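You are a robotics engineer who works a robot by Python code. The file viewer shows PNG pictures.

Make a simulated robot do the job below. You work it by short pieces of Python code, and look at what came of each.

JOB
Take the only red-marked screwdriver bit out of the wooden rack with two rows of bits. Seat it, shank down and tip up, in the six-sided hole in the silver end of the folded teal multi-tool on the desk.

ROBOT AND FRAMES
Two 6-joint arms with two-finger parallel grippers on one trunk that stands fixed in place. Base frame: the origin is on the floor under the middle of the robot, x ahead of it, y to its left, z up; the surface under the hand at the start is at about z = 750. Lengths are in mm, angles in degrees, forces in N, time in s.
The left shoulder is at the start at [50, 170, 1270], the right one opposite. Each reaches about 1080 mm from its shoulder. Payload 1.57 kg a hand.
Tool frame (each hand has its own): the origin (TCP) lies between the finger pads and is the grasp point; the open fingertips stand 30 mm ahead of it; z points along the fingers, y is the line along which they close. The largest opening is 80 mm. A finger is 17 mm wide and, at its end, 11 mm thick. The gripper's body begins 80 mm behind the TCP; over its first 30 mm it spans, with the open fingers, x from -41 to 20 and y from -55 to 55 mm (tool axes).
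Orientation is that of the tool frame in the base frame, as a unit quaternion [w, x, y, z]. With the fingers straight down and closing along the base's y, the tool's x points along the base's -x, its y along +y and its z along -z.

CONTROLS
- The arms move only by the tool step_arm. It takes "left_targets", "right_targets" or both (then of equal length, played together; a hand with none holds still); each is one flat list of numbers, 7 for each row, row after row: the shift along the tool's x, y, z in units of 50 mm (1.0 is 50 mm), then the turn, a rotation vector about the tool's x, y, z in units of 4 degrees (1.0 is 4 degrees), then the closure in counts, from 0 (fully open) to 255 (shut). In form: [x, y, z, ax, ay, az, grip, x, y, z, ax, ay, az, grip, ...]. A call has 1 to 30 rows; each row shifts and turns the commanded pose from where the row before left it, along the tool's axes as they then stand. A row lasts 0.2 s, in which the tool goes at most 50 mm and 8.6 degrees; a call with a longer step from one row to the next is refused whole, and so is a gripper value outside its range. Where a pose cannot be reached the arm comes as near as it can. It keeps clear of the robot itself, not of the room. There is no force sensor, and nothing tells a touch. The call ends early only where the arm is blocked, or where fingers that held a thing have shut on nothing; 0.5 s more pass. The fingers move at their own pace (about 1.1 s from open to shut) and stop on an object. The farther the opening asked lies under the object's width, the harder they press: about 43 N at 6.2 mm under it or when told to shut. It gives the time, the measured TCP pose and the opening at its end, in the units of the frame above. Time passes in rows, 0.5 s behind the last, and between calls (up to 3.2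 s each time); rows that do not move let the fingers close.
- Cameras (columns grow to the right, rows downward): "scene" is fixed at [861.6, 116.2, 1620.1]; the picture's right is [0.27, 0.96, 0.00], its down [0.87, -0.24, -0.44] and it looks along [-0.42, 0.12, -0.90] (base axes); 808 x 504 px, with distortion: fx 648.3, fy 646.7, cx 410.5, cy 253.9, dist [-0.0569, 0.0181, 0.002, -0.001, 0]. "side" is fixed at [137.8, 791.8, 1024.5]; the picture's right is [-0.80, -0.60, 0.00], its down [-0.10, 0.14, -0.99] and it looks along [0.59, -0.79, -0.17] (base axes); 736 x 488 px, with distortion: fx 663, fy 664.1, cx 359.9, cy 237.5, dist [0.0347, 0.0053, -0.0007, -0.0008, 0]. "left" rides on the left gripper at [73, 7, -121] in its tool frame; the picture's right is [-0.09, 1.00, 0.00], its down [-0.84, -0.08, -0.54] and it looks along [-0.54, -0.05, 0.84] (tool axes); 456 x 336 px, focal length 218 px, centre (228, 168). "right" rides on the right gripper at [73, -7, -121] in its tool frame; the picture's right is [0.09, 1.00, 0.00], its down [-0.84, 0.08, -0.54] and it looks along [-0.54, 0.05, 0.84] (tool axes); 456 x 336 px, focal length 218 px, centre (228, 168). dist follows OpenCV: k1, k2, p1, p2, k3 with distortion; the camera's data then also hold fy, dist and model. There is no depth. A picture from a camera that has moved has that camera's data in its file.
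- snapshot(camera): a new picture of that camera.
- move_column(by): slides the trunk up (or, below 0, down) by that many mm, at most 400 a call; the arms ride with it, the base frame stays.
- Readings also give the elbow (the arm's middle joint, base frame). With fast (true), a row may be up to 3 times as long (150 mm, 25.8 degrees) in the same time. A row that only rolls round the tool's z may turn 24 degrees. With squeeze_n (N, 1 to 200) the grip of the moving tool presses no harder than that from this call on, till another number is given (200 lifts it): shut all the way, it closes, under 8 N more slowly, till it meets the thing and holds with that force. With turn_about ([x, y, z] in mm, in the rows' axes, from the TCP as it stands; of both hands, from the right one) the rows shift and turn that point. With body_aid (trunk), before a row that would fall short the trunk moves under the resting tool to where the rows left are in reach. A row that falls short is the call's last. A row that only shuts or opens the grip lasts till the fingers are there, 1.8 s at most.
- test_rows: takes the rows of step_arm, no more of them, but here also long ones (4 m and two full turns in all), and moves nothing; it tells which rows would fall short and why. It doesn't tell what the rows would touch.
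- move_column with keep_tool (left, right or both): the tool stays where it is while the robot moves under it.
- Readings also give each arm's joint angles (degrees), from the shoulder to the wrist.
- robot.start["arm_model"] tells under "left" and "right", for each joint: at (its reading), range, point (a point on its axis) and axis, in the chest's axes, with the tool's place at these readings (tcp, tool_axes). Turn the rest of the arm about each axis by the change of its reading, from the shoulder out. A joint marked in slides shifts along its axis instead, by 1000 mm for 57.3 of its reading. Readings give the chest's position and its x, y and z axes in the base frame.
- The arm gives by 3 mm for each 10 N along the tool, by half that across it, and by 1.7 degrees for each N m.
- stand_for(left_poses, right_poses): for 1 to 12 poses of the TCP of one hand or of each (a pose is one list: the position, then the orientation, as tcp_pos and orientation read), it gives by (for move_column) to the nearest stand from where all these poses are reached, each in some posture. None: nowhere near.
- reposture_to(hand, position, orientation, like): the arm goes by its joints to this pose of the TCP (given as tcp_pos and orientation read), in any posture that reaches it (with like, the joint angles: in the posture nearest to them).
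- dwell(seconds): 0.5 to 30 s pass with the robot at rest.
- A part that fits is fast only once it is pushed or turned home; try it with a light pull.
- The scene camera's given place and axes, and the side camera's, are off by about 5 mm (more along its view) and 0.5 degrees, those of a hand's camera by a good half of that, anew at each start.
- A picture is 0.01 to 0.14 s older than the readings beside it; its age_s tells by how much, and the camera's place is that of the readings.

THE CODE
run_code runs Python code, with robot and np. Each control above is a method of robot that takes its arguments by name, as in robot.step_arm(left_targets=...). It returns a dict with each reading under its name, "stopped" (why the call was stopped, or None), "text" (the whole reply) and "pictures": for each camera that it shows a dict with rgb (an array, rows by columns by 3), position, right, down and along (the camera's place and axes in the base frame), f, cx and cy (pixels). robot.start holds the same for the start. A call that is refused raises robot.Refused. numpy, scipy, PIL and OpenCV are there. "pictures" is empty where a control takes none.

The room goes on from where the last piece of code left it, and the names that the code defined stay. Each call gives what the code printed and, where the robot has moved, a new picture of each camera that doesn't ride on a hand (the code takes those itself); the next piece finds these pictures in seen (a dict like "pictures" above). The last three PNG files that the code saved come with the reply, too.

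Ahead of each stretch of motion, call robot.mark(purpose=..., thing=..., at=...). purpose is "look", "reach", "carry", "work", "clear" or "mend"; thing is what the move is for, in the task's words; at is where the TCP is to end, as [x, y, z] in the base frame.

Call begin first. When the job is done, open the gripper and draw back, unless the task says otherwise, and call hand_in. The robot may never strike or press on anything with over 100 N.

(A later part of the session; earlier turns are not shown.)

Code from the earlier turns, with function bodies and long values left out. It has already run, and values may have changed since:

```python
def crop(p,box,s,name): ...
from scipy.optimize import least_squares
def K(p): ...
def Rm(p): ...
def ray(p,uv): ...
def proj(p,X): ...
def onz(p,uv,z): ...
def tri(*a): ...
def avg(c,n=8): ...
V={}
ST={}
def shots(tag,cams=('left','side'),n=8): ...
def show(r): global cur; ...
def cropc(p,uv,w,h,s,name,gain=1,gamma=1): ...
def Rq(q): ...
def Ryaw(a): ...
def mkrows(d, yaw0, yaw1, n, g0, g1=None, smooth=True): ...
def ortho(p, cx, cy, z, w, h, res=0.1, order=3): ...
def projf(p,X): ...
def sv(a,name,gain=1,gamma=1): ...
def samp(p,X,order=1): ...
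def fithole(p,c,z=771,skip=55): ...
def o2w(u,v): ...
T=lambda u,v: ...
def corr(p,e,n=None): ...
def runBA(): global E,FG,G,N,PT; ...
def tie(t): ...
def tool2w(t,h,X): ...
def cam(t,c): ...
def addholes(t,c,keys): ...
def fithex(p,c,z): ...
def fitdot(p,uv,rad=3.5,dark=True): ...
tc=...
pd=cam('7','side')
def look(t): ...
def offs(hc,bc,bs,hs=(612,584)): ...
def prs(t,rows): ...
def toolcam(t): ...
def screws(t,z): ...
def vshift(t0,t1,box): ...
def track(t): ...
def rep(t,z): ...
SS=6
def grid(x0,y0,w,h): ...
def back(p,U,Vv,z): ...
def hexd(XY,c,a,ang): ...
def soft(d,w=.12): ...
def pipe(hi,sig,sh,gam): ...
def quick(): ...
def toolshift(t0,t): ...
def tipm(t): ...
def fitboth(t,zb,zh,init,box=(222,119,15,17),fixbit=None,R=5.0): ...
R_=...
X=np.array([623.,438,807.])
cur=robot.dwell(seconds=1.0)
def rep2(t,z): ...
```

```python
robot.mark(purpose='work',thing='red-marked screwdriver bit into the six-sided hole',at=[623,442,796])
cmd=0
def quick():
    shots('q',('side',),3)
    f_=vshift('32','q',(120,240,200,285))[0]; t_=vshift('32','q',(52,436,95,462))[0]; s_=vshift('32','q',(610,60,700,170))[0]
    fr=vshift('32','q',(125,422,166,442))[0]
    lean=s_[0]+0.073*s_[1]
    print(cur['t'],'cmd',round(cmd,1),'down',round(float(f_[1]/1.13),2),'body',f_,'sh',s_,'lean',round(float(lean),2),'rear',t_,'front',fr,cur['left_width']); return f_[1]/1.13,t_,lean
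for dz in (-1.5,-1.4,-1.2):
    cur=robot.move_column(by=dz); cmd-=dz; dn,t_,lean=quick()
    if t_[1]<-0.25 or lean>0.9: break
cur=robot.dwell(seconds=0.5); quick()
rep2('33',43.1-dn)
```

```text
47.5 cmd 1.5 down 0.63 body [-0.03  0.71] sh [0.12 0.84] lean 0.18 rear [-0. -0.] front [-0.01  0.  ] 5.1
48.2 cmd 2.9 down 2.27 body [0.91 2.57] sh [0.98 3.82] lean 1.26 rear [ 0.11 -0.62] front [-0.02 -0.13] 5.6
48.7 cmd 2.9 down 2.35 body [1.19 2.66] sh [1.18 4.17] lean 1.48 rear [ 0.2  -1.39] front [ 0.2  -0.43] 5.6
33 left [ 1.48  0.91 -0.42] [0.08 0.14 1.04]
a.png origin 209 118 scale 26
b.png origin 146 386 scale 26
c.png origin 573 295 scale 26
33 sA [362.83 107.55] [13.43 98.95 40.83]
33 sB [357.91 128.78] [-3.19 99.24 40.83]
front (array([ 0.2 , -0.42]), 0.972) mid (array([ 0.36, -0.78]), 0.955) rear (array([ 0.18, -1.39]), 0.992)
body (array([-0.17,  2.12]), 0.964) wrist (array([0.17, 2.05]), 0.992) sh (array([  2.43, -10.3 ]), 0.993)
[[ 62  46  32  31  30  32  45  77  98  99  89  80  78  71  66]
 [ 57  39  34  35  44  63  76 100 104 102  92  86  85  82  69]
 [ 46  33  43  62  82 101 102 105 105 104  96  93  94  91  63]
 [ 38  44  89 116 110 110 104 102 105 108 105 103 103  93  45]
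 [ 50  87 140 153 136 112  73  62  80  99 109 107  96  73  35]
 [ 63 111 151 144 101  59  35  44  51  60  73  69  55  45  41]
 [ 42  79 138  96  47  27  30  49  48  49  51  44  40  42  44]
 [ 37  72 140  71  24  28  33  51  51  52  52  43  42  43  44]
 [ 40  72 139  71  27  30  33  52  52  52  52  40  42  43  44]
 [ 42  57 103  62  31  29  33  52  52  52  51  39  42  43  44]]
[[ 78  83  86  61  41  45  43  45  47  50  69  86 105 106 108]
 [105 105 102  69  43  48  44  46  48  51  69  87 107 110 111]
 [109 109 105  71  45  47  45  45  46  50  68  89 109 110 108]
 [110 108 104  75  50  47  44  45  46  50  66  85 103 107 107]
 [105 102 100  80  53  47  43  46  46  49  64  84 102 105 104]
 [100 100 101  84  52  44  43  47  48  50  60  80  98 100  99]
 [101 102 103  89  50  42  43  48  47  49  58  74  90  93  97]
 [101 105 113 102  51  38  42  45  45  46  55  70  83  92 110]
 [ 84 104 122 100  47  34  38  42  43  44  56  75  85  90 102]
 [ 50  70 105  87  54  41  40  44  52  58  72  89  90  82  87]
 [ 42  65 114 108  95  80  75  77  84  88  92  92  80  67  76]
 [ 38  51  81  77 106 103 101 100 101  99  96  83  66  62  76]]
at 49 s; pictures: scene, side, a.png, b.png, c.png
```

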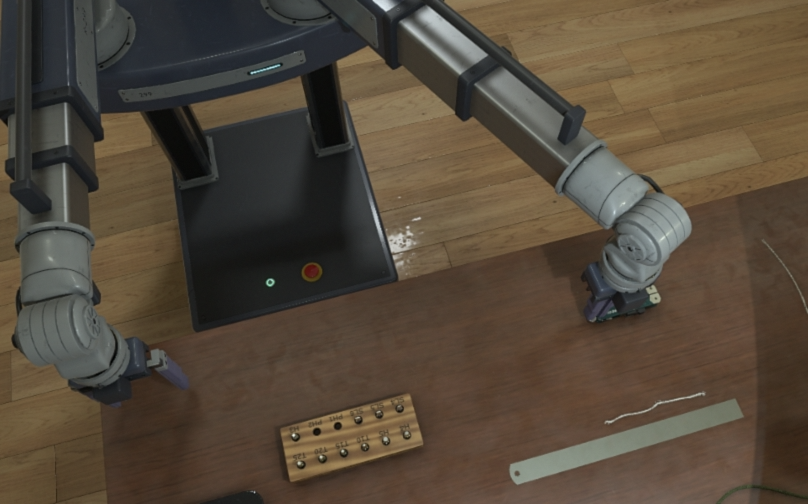

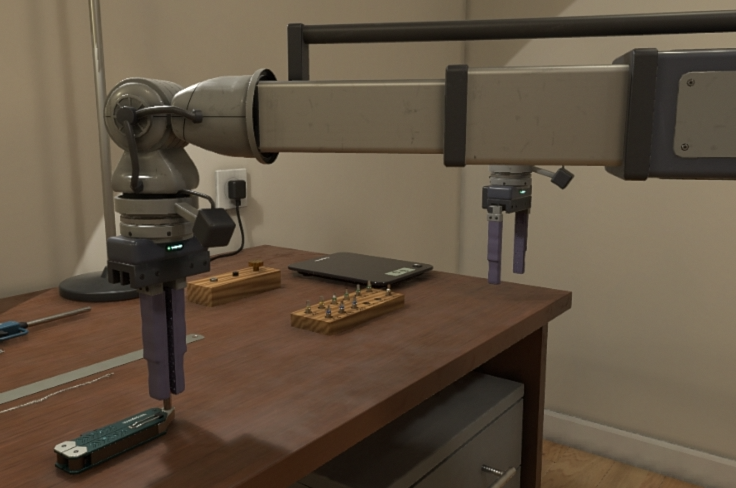

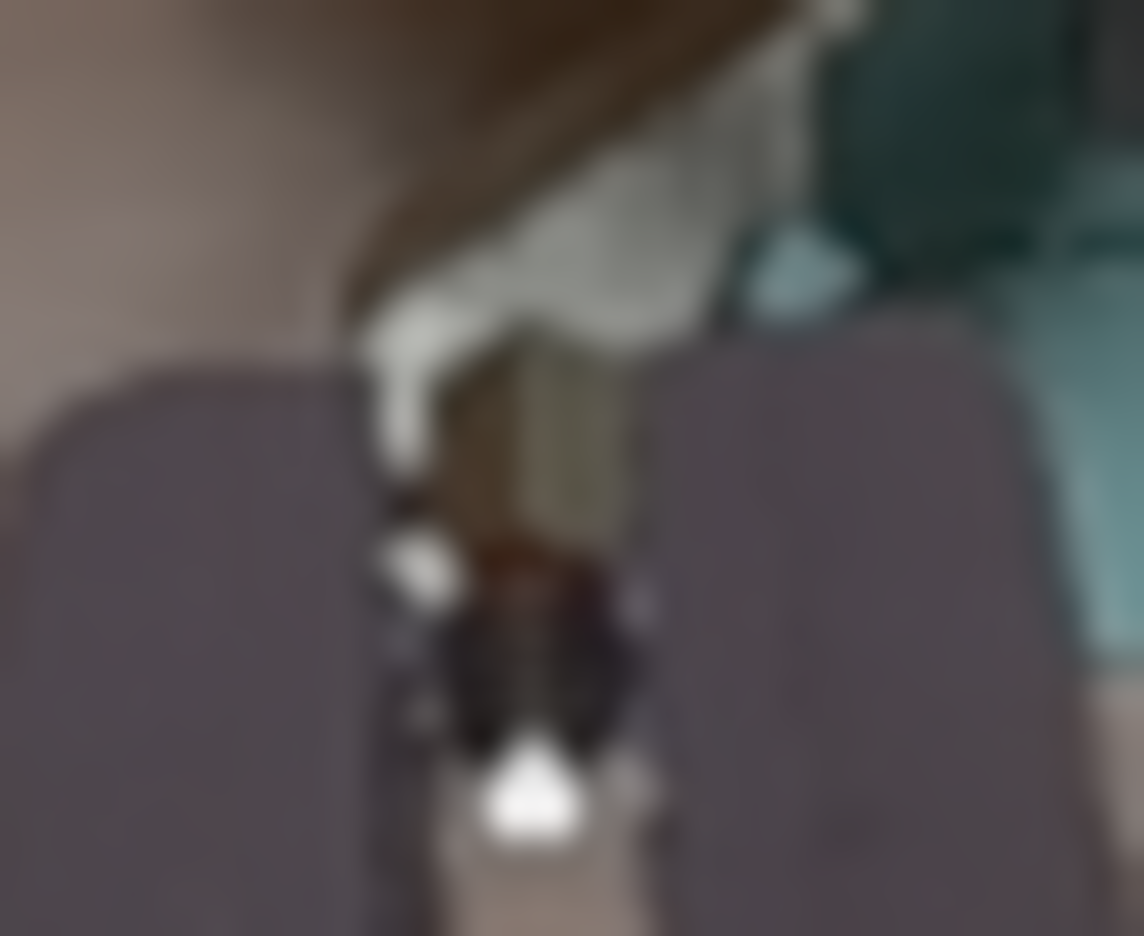

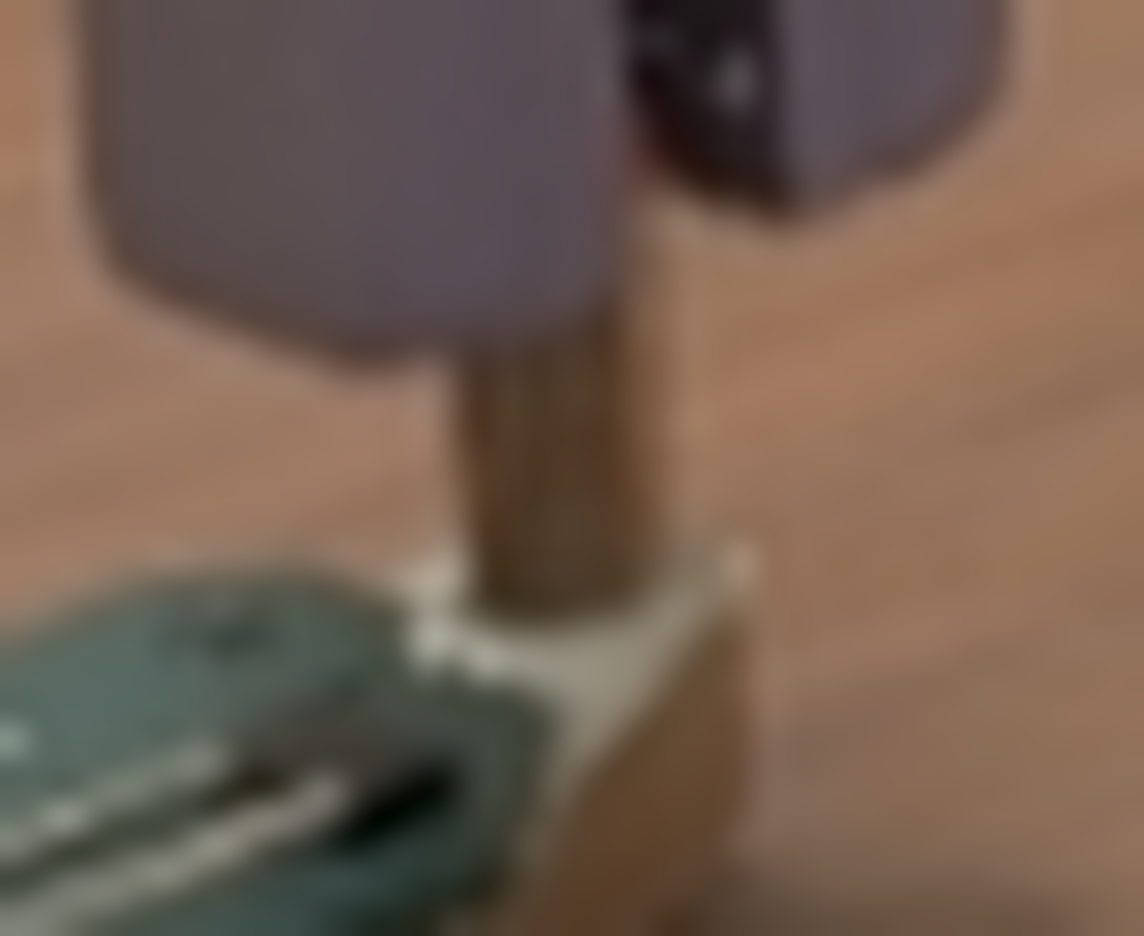

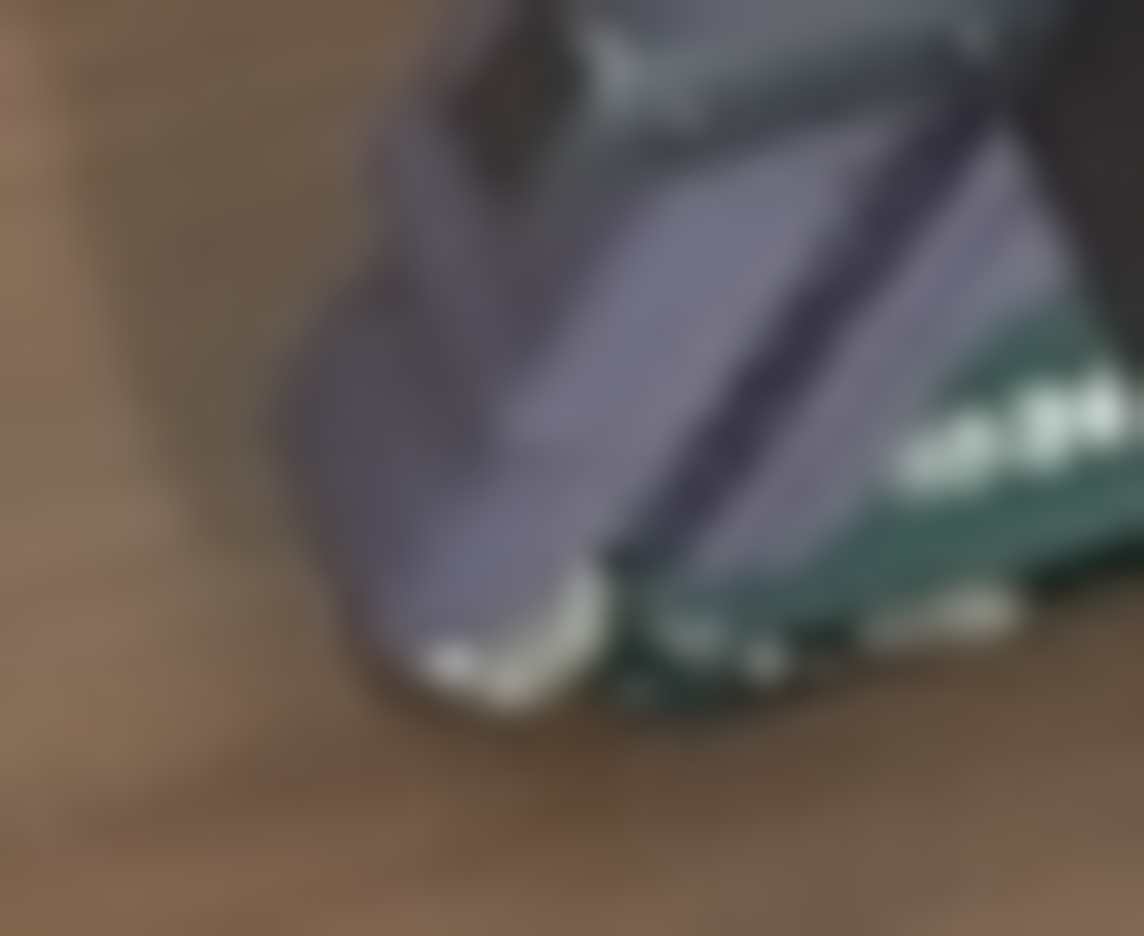

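```python
robot.mark(purpose='work',thing='red-marked screwdriver bit into the six-sided hole',at=[623,442,796])
cur=robot.move_column(by=0.6); cmd-=0.6; quick()
cur=robot.step_arm(left_targets=mkrows([1.6,0.3,0],1.3,1.3,5,255,smooth=False)); quick()
cur=robot.dwell(seconds=0.5); dn,_,_=quick(); show(cur)
rep2('34',43.1-dn)
```

```text
49.2 cmd 2.3 down 2.27 body [1.16 2.56] sh [0.95 3.88] lean 1.23 rear [-0.06 -0.05] front [-0.02  0.06] 5.2
50.3 cmd 2.3 down 2.16 body [-0.49  2.44] sh [0.49 3.68] lean 0.76 rear [-0.2  -0.03] front [-0.31 -0.03] 5.2
50.8 cmd 2.3 down 2.17 body [-0.56  2.45] sh [0.42 3.68] lean 0.69 rear [-0.21 -0.01] front [-0.27 -0.04] 5.2
{'stopped': None, 't': 50.8, 'left_tcp_pos': [624.5, 442.3, 805.9], 'left_orientation': [-0.003, -0.009, 1.0, -0.002], 'left_width': 5.2, 'left_joint angles': [25.3, 0.0, 6.0, 7.5, 0.0, -90.3, -24.2], 'right_tcp_pos': [569.9, -169.7, 806.0], 'chest position': [-0.4, -0.4, 1025.5], 'trunk travel left (down, up)': [-532.0, 438.0]}
34 left [ 1.21  1.28 -0.8 ] [-0.17  0.25  1.08]
a.png origin 209 118 scale 26
b.png origin 146 386 scale 26
c.png origin 573 295 scale 26
34 sA [362.05 106.45] [14.27 98.24 40.93]
34 sB [357.31 127.55] [-2.17 98.6  40.93]
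front (array([-0.29, -0.05]), 0.975) mid (array([-0.22, -0.03]), 0.986) rear (array([-0.21, -0.01]), 0.997)
body (array([-1.77,  1.79]), 0.97) wrist (array([-1.92,  1.84]), 0.985) sh (array([  1.66, -10.66]), 0.994)
[[ 56  35  23  22  24  39  61  80  89  89  86  74  65  65  57]
 [ 48  26  22  26  45  72  91  96  91  89  88  79  74  74  59]
 [ 39  25  38  50  72  85  94  96  92  91  92  87  83  81  54]
 [ 38  57  80  77  87  84  86  89  92  93  96  92  87  77  37]
 [ 59 109 117  94 106  73  48  67  76  89  96  90  81  58  31]
 [ 71 116 133 110  91  46  31  62  63  68  75  64  51  44  43]
 [ 45  78 128  86  47  27  34  65  64  64  65  51  41  43  45]
 [ 39  63 120  61  25  27  36  67  66  66  67  51  43  44  45]
 [ 42  69 130  65  26  28  36  67  66  67  67  47  42  44  45]
 [ 44  56  96  53  29  28  36  67  68  67  66  45  42  44  45]]
[[ 91  94  74  46  51  47  46  48  50  67  81 105 107 108 110]
 [107 106  81  50  55  48  47  49  51  66  81 105 110 112 113]
 [111 109  88  56  52  47  46  47  49  64  82 107 113 112 110]
 [111 109  94  62  51  42  45  47  49  60  80 103 109 109 108]
 [106 103  93  63  51  41  46  48  49  58  77  99 107 107 105]
 [101 100  91  60  49  44  47  49  49  56  74  94 102 101 100]
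 [101 102  95  57  46  44  46  47  48  55  69  85  95  97  97]
 [101 106 106  58  41  40  45  45  45  52  67  80  83  91  97]
 [ 92 107 102  53  36  38  42  42  43  50  68  82  83  84  96]
 [ 54  83  96  65  48  44  51  56  57  64  80  86  83  74  93]
 [ 41  78 120 110  85  78  83  89  88  88  87  81  70  67  90]
 [ 39  64  91 127 101  96  99 101  97  93  85  70  61  67  90]]
at 51 s; pictures: scene, side, a.png, b.png, c.png
```

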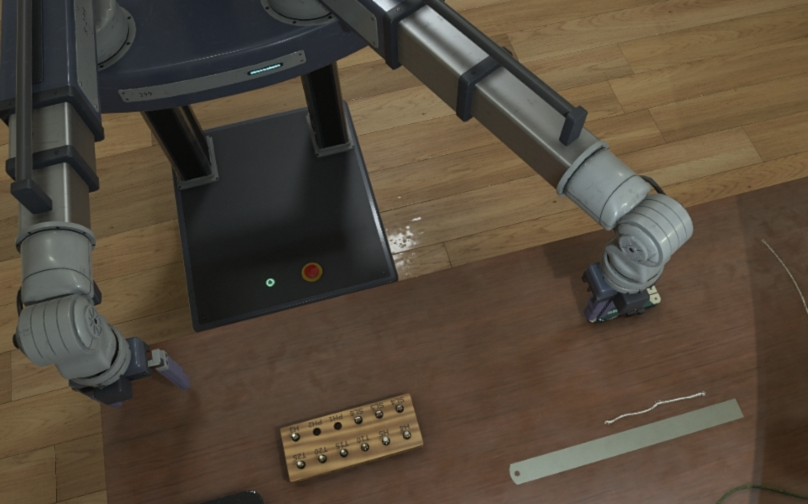

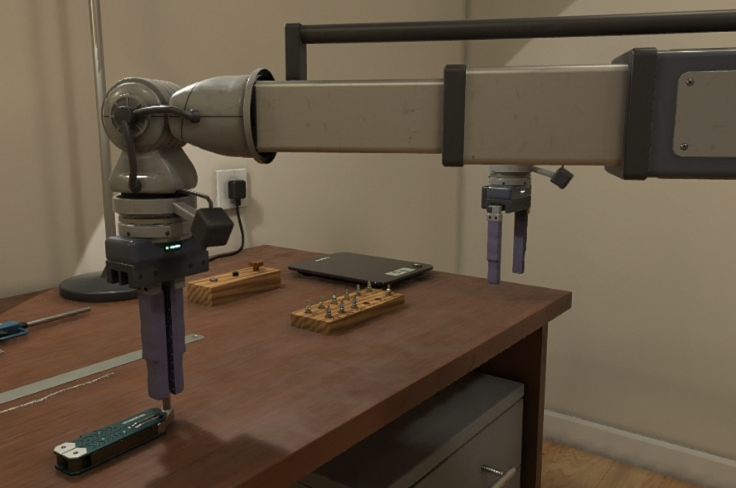

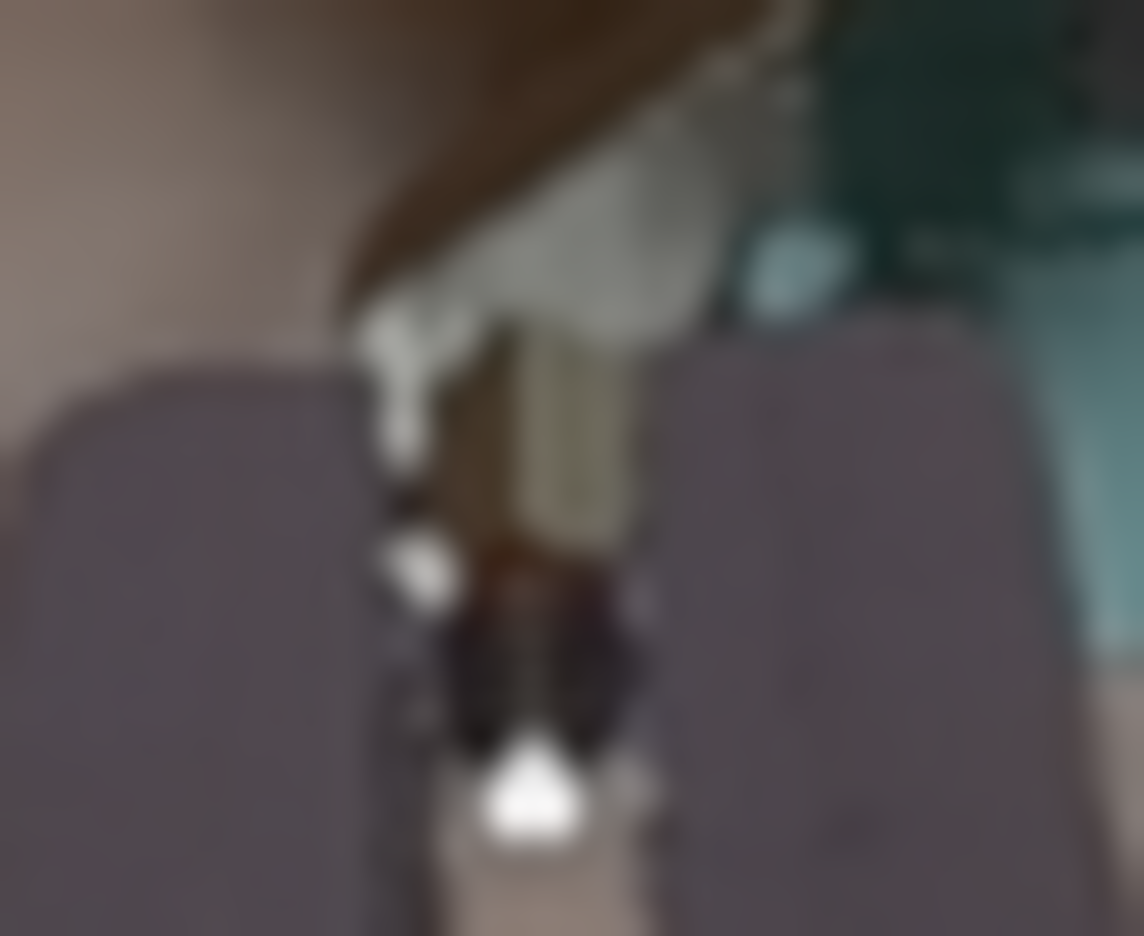

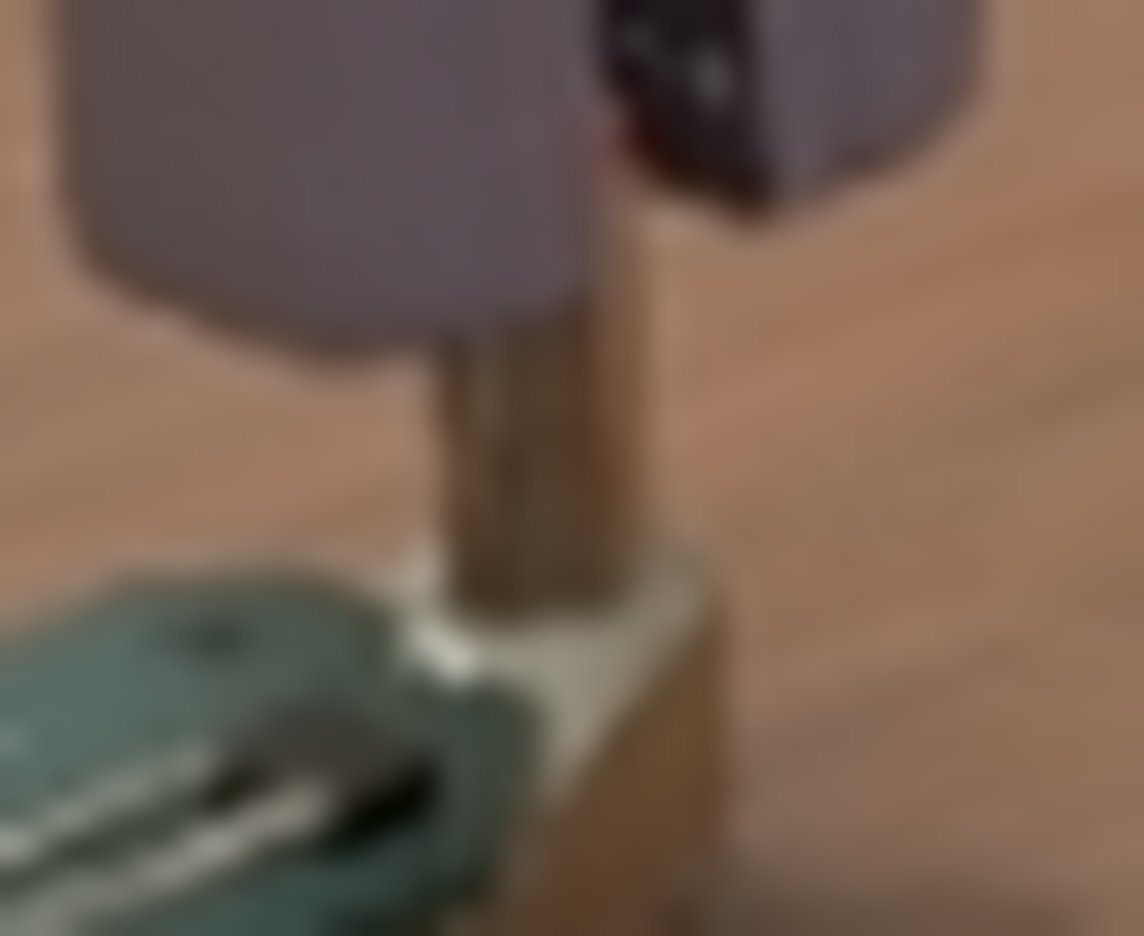

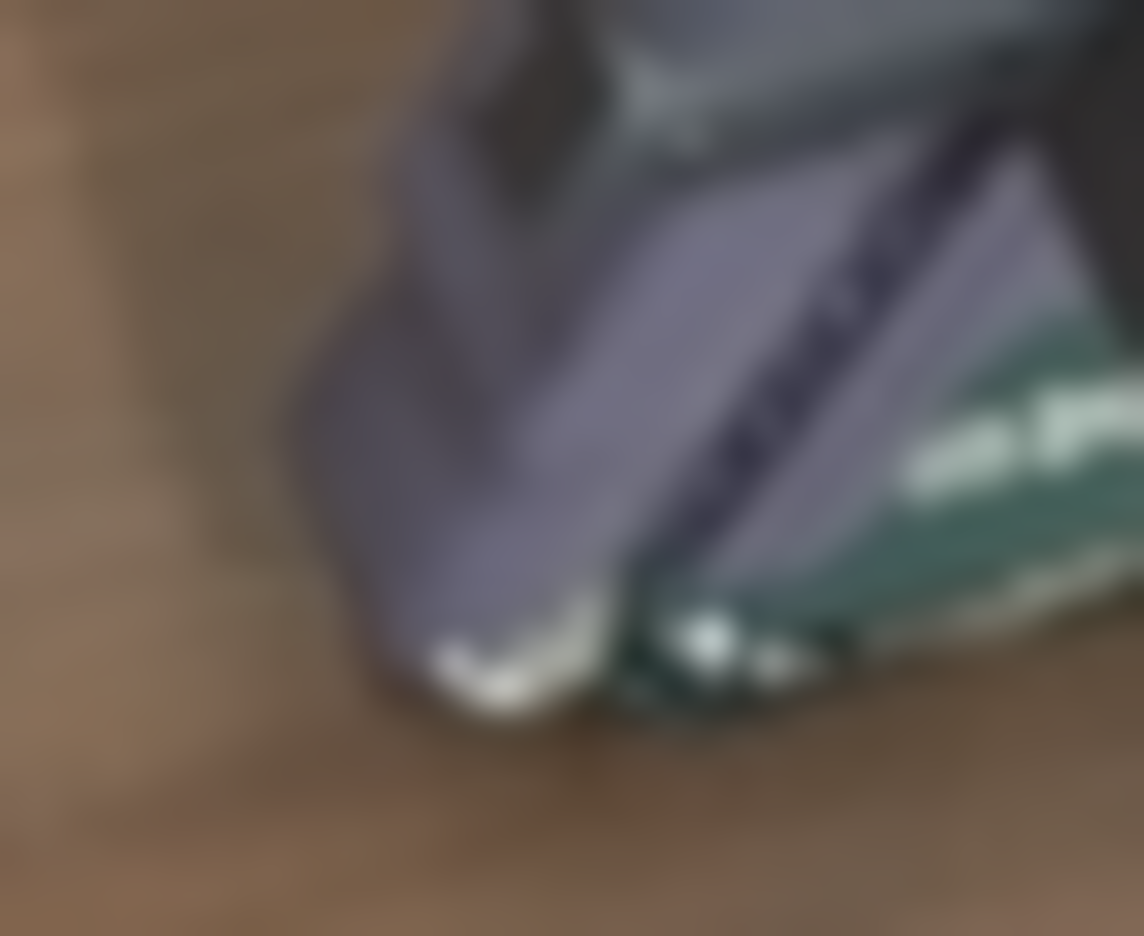

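```python
robot.mark(purpose='work',thing='red-marked screwdriver bit into the six-sided hole',at=[623,442,796])
cur=robot.move_column(by=-1.2); cmd+=1.2; quick()
cur=robot.dwell(seconds=0.5); dn,_,_=quick(); show(cur)
rep2('35',43.1-dn); tipm('35')
```

```text
51.6 cmd 3.5 down 2.42 body [-0.69  2.74] sh [0.96 4.29] lean 1.27 rear [-0.35 -0.35] front [-0.6  -0.11] 5.2
52.1 cmd 3.5 down 2.49 body [-0.34  2.81] sh [0.92 4.42] lean 1.24 rear [-0.26 -0.82] front [-0.36 -0.31] 5.2
{'stopped': None, 't': 52.1, 'left_tcp_pos': [624.2, 441.3, 805.7], 'left_orientation': [0.0, -0.01, 1.0, 0.0], 'left_width': 5.2, 'left_joint angles': [25.3, 0.0, 6.0, 7.5, 0.0, -90.0, -24.2], 'right_tcp_pos': [569.5, -170.0, 805.5], 'chest position': [-0.8, -0.7, 1024.9], 'trunk travel left (down, up)': [-531.0, 439.0]}
35 left [ 1.51  0.01 -0.22] [0.01 0.06 1.07]
a.png origin 209 118 scale 26
b.png origin 146 386 scale 26
c.png origin 573 295 scale 26
35 sA [362.86 105.64] [14.94 98.49 40.61]
35 sB [358.12 127.06] [-1.67 98.94 40.61]
front (array([-0.38, -0.29]), 0.978) mid (array([-8.4 ,  3.21]), 0.939) rear (array([-0.27, -0.82]), 0.994)
body (array([-1.59,  2.21]), 0.967) wrist (array([-1.18,  2.23]), 0.988) sh (array([  2.21, -10.03]), 0.995)
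[[ 55  40  35  33  41  52  58  63  63  62  58  56  58  60  50]
 [ 44  36  37  45  70  78  67  63  63  63  67  67  70  71  50]
 [ 37  38  57  68  84  81  67  64  64  65  74  74  77  74  37]
 [ 42  65  77  85  89  76  61  69  68  69  78  81  80  64  25]
 [ 69 106  81 100  94  58  42  74  75  74  80  82  79  63  34]
 [ 84 105  77  79  53  28  34  73  72  71  73  61  50  46  43]
 [ 51  65  84  51  26  23  35  73  71  70  71  56  42  42  44]
 [ 42  46  63  35  27  25  36  72  72  70  71  55  43  43  44]
 [ 45  42  36  29  29  26  36  72  71  70  70  49  42  43  44]
 [ 46  41  30  29  30  27  36  71  70  68  68  47  42  43  44]]
[[ 89  88  64  60  62  49  48  49  53  70  92 105 107 108 110]
 [106 101  72  65  68  50  49  50  54  70  90 106 110 113 113]
 [110 105  72  58  71  51  49  50  53  69  88 110 113 112 109]
 [112 106  82  65  69  50  48  49  52  68  86 108 110 110 108]
 [105 101  84  73  71  48  47  49  51  66  81 106 108 107 105]
 [100  99  85  71  65  45  46  48  50  65  79 102 103 101 100]
 [102 101  84  66  59  42  46  48  50  62  72  89  91  95  97]
 [103 103  81  60  56  43  45  46  47  60  69  80  79  91  95]
 [ 95  99  80  57  48  37  42  43  45  60  73  82  78  85  96]
 [ 58  82  80  63  50  38  46  52  56  71  84  83  75  78  95]
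 [ 53  90  95  87  75  68  72  79  82  89  88  76  66  74  93]
 [ 40  61  66  90  85  87  88  89  89  89  80  65  62  74  93]]
[[ 14  14  12  42  96 111  85  84  89]
 [ 20  21  20  86 190 208 136  87  90]
 [ 28  32  35 104 221 235 199 114  90]
 [ 20  28  32  99 211 213 136  88  91]
 [ 17  20  20  51 106 113  85  85  91]
 [ 19  23  36  71  87  84  84  88  90]]
at 52 s; pictures: scene, side, a.png, b.png, c.png
```

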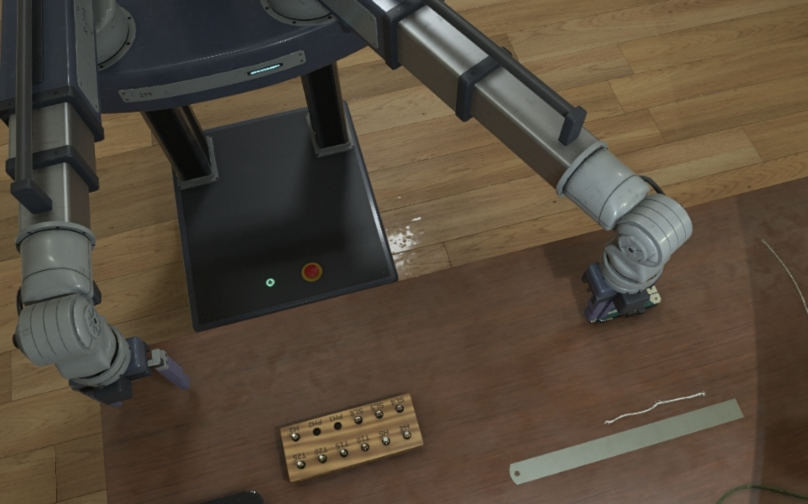

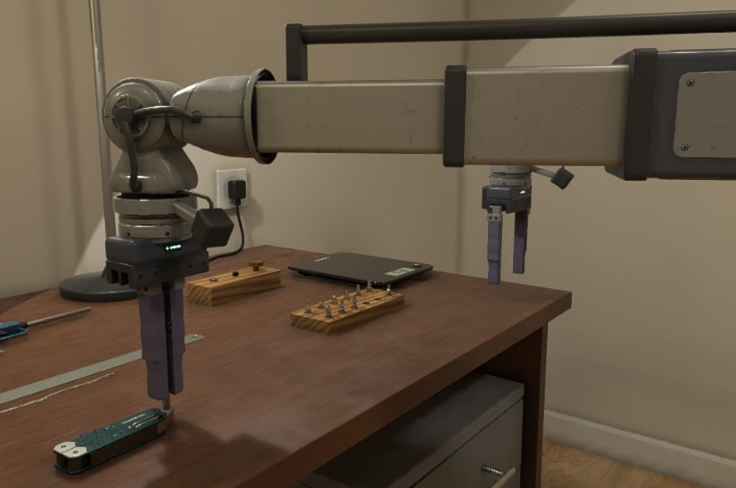

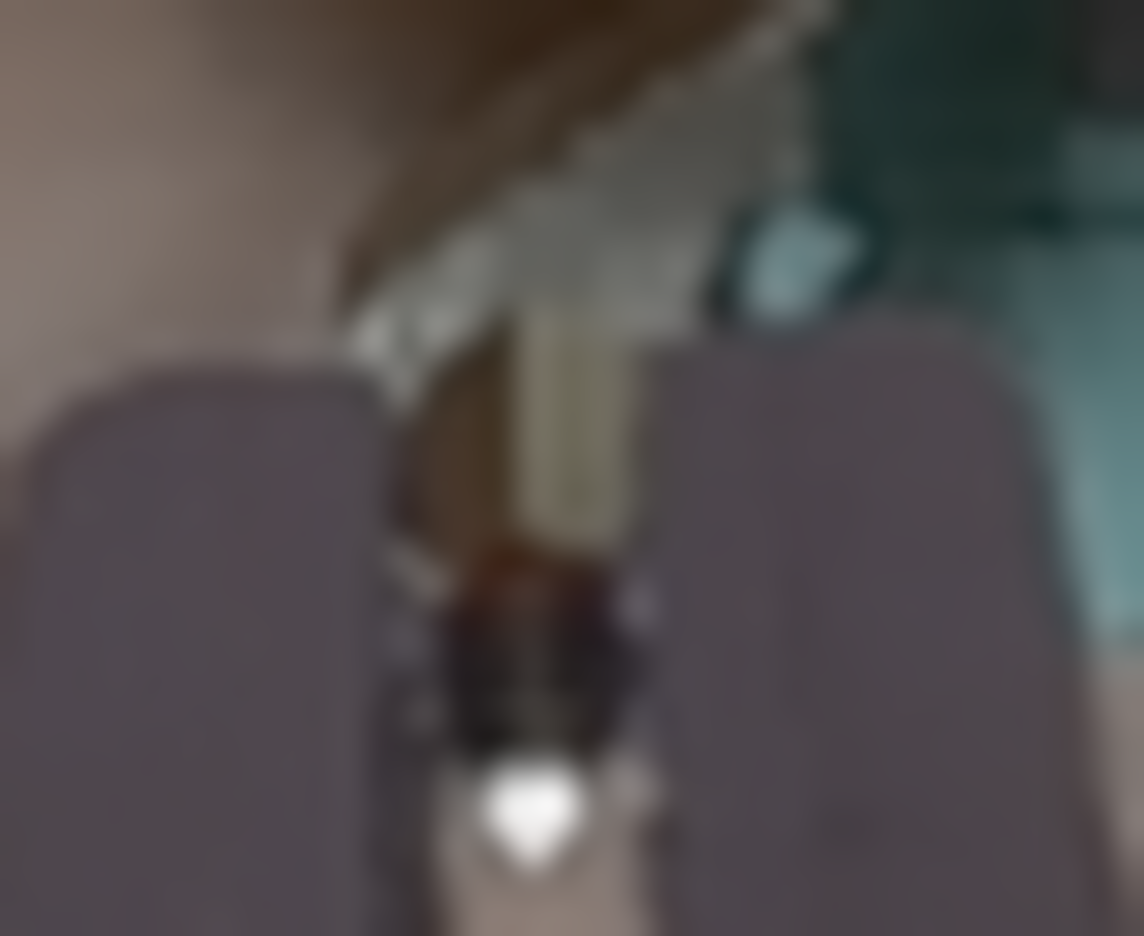

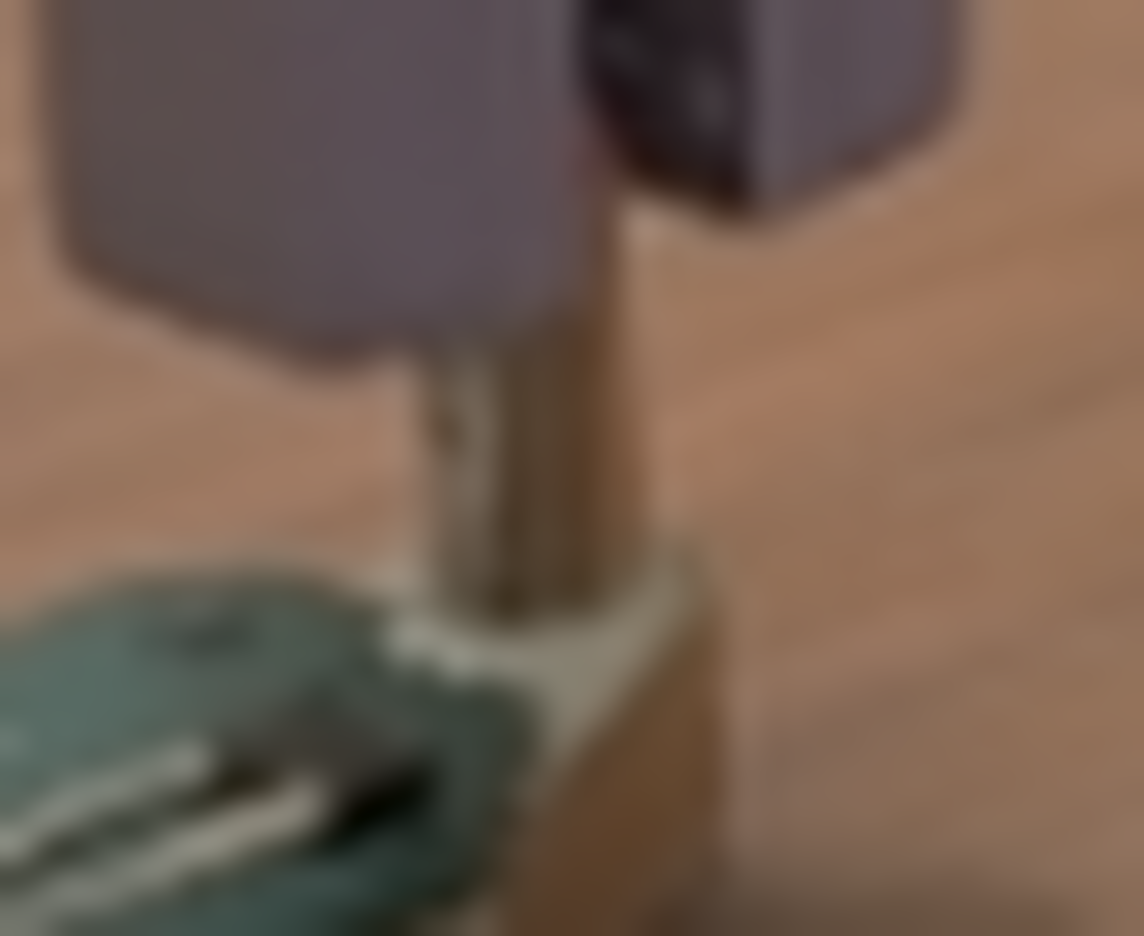

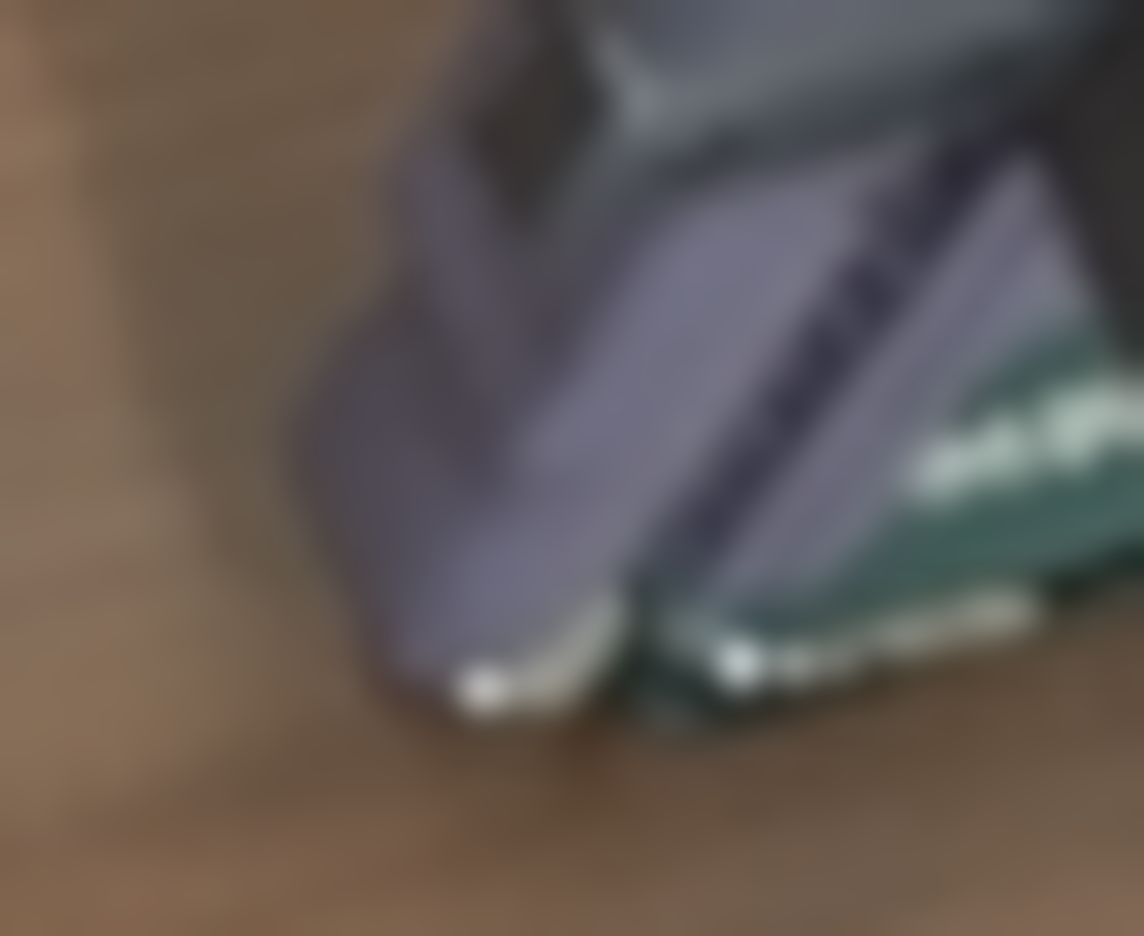

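```python
robot.mark(purpose='mend',thing='red-marked screwdriver bit',at=[624,442,806])
cur=robot.move_column(by=1.6); cmd-=1.6; quick()
cur=robot.dwell(seconds=1.0); dn,_,_=quick(); show(cur)
rep2('36',43.1-dn); tipm('36')
```

```text
52.6 cmd 1.9 down 2.36 body [-0.52  2.67] sh [0.63 4.01] lean 0.92 rear [-0.44  0.08] front [-0.62  0.01] 5.2
53.6 cmd 1.9 down 2.33 body [-0.55  2.63] sh [0.27 3.88] lean 0.55 rear [-0.45  0.07] front [-0.55  0.  ] 5.2
{'stopped': None, 't': 53.6, 'left_tcp_pos': [624.3, 441.4, 805.8], 'left_orientation': [-0.001, -0.01, 1.0, 0.0], 'left_width': 5.2, 'left_joint angles': [25.3, 0.0, 6.0, 7.5, -0.1, -90.1, -24.2], 'right_tcp_pos': [569.5, -169.9, 805.9], 'chest position': [-0.4, -0.3, 1025.4], 'trunk travel left (down, up)': [-532.0, 438.0]}
36 left [ 1.5   0.07 -0.21] [-0.02  0.15  1.08]
a.png origin 209 118 scale 26
b.png origin 146 386 scale 26
c.png origin 573 295 scale 26
36 sA [362.4  105.48] [15.03 98.23 40.77]
36 sB [357.65 126.6 ] [-1.33 98.59 40.77]
front (array([-0.56, -0.01]), 0.984) mid (array([-0.46, -0.04]), 0.981) rear (array([-0.45,  0.07]), 0.996)
body (array([-1.85,  1.98]), 0.965) wrist (array([-1.68,  2.04]), 0.986) sh (array([  1.53, -10.48]), 0.992)
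[[ 55  30  21  23  35  58  73  84  83  78  66  61  61  61  45]
 [ 41  23  28  42  74  97  92  85  81  78  76  73  75  75  45]
 [ 33  33  58  72  97 103  92  85  82  81  85  82  84  79  38]
 [ 40  69  81  89 101  93  79  85  85  86  92  91  87  62  25]
 [ 64 104  82  98  96  65  46  73  76  82  92  92  86  67  36]
 [ 81 103  79  80  54  29  33  72  72  72  75  65  51  47  42]
 [ 51  67  91  54  26  22  35  73  71  70  72  55  40  41  43]
 [ 41  49  72  39  25  25  36  72  71  70  71  54  41  42  43]
 [ 45  42  39  29  28  26  36  72  71  70  70  48  40  43  43]
 [ 46  42  30  29  29  26  36  71  70  69  67  44  40  43  43]]
[[ 93  89  62  56  50  47  48  48  57  71  94 105 107 108 110]
 [106  99  68  61  57  48  48  49  55  71  93 107 110 112 113]
 [110 102  68  54  59  48  49  51  55  70  93 111 113 112 110]
 [110 104  79  64  64  49  48  50  52  69  89 108 110 109 108]
 [106 100  82  71  68  48  47  49  51  69  85 106 108 106 104]
 [100  98  79  68  64  47  46  47  51  66  79 101 102 101 100]
 [100 100  81  64  60  45  45  48  49  64  73  91  94  94  96]
 [103 109  85  61  55  44  44  45  46  60  74  94  92  89  95]
 [ 99 105  80  56  51  43  42  42  45  66  81  92  88  85  96]
 [ 64  90  82  65  54  46  51  54  60  82  92  86  76  77  95]
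 [ 56  97 101  92  80  75  82  84  88  95  91  75  63  73  94]
 [ 40  65  68  87  90  92  95  92  93  93  79  62  60  72  93]]
[[ 14  14  12  42  97 110  84  82  88]
 [ 19  21  20  85 188 205 134  86  88]
 [ 28  31  33 103 218 232 197 112  89]
 [ 20  29  32  98 208 210 135  87  90]
 [ 19  25  26  52 104 110  84  84  90]
 [ 19  25  41  74  86  83  83  87  88]]
at 54 s; pictures: scene, side, a.png, b.png, c.png
```

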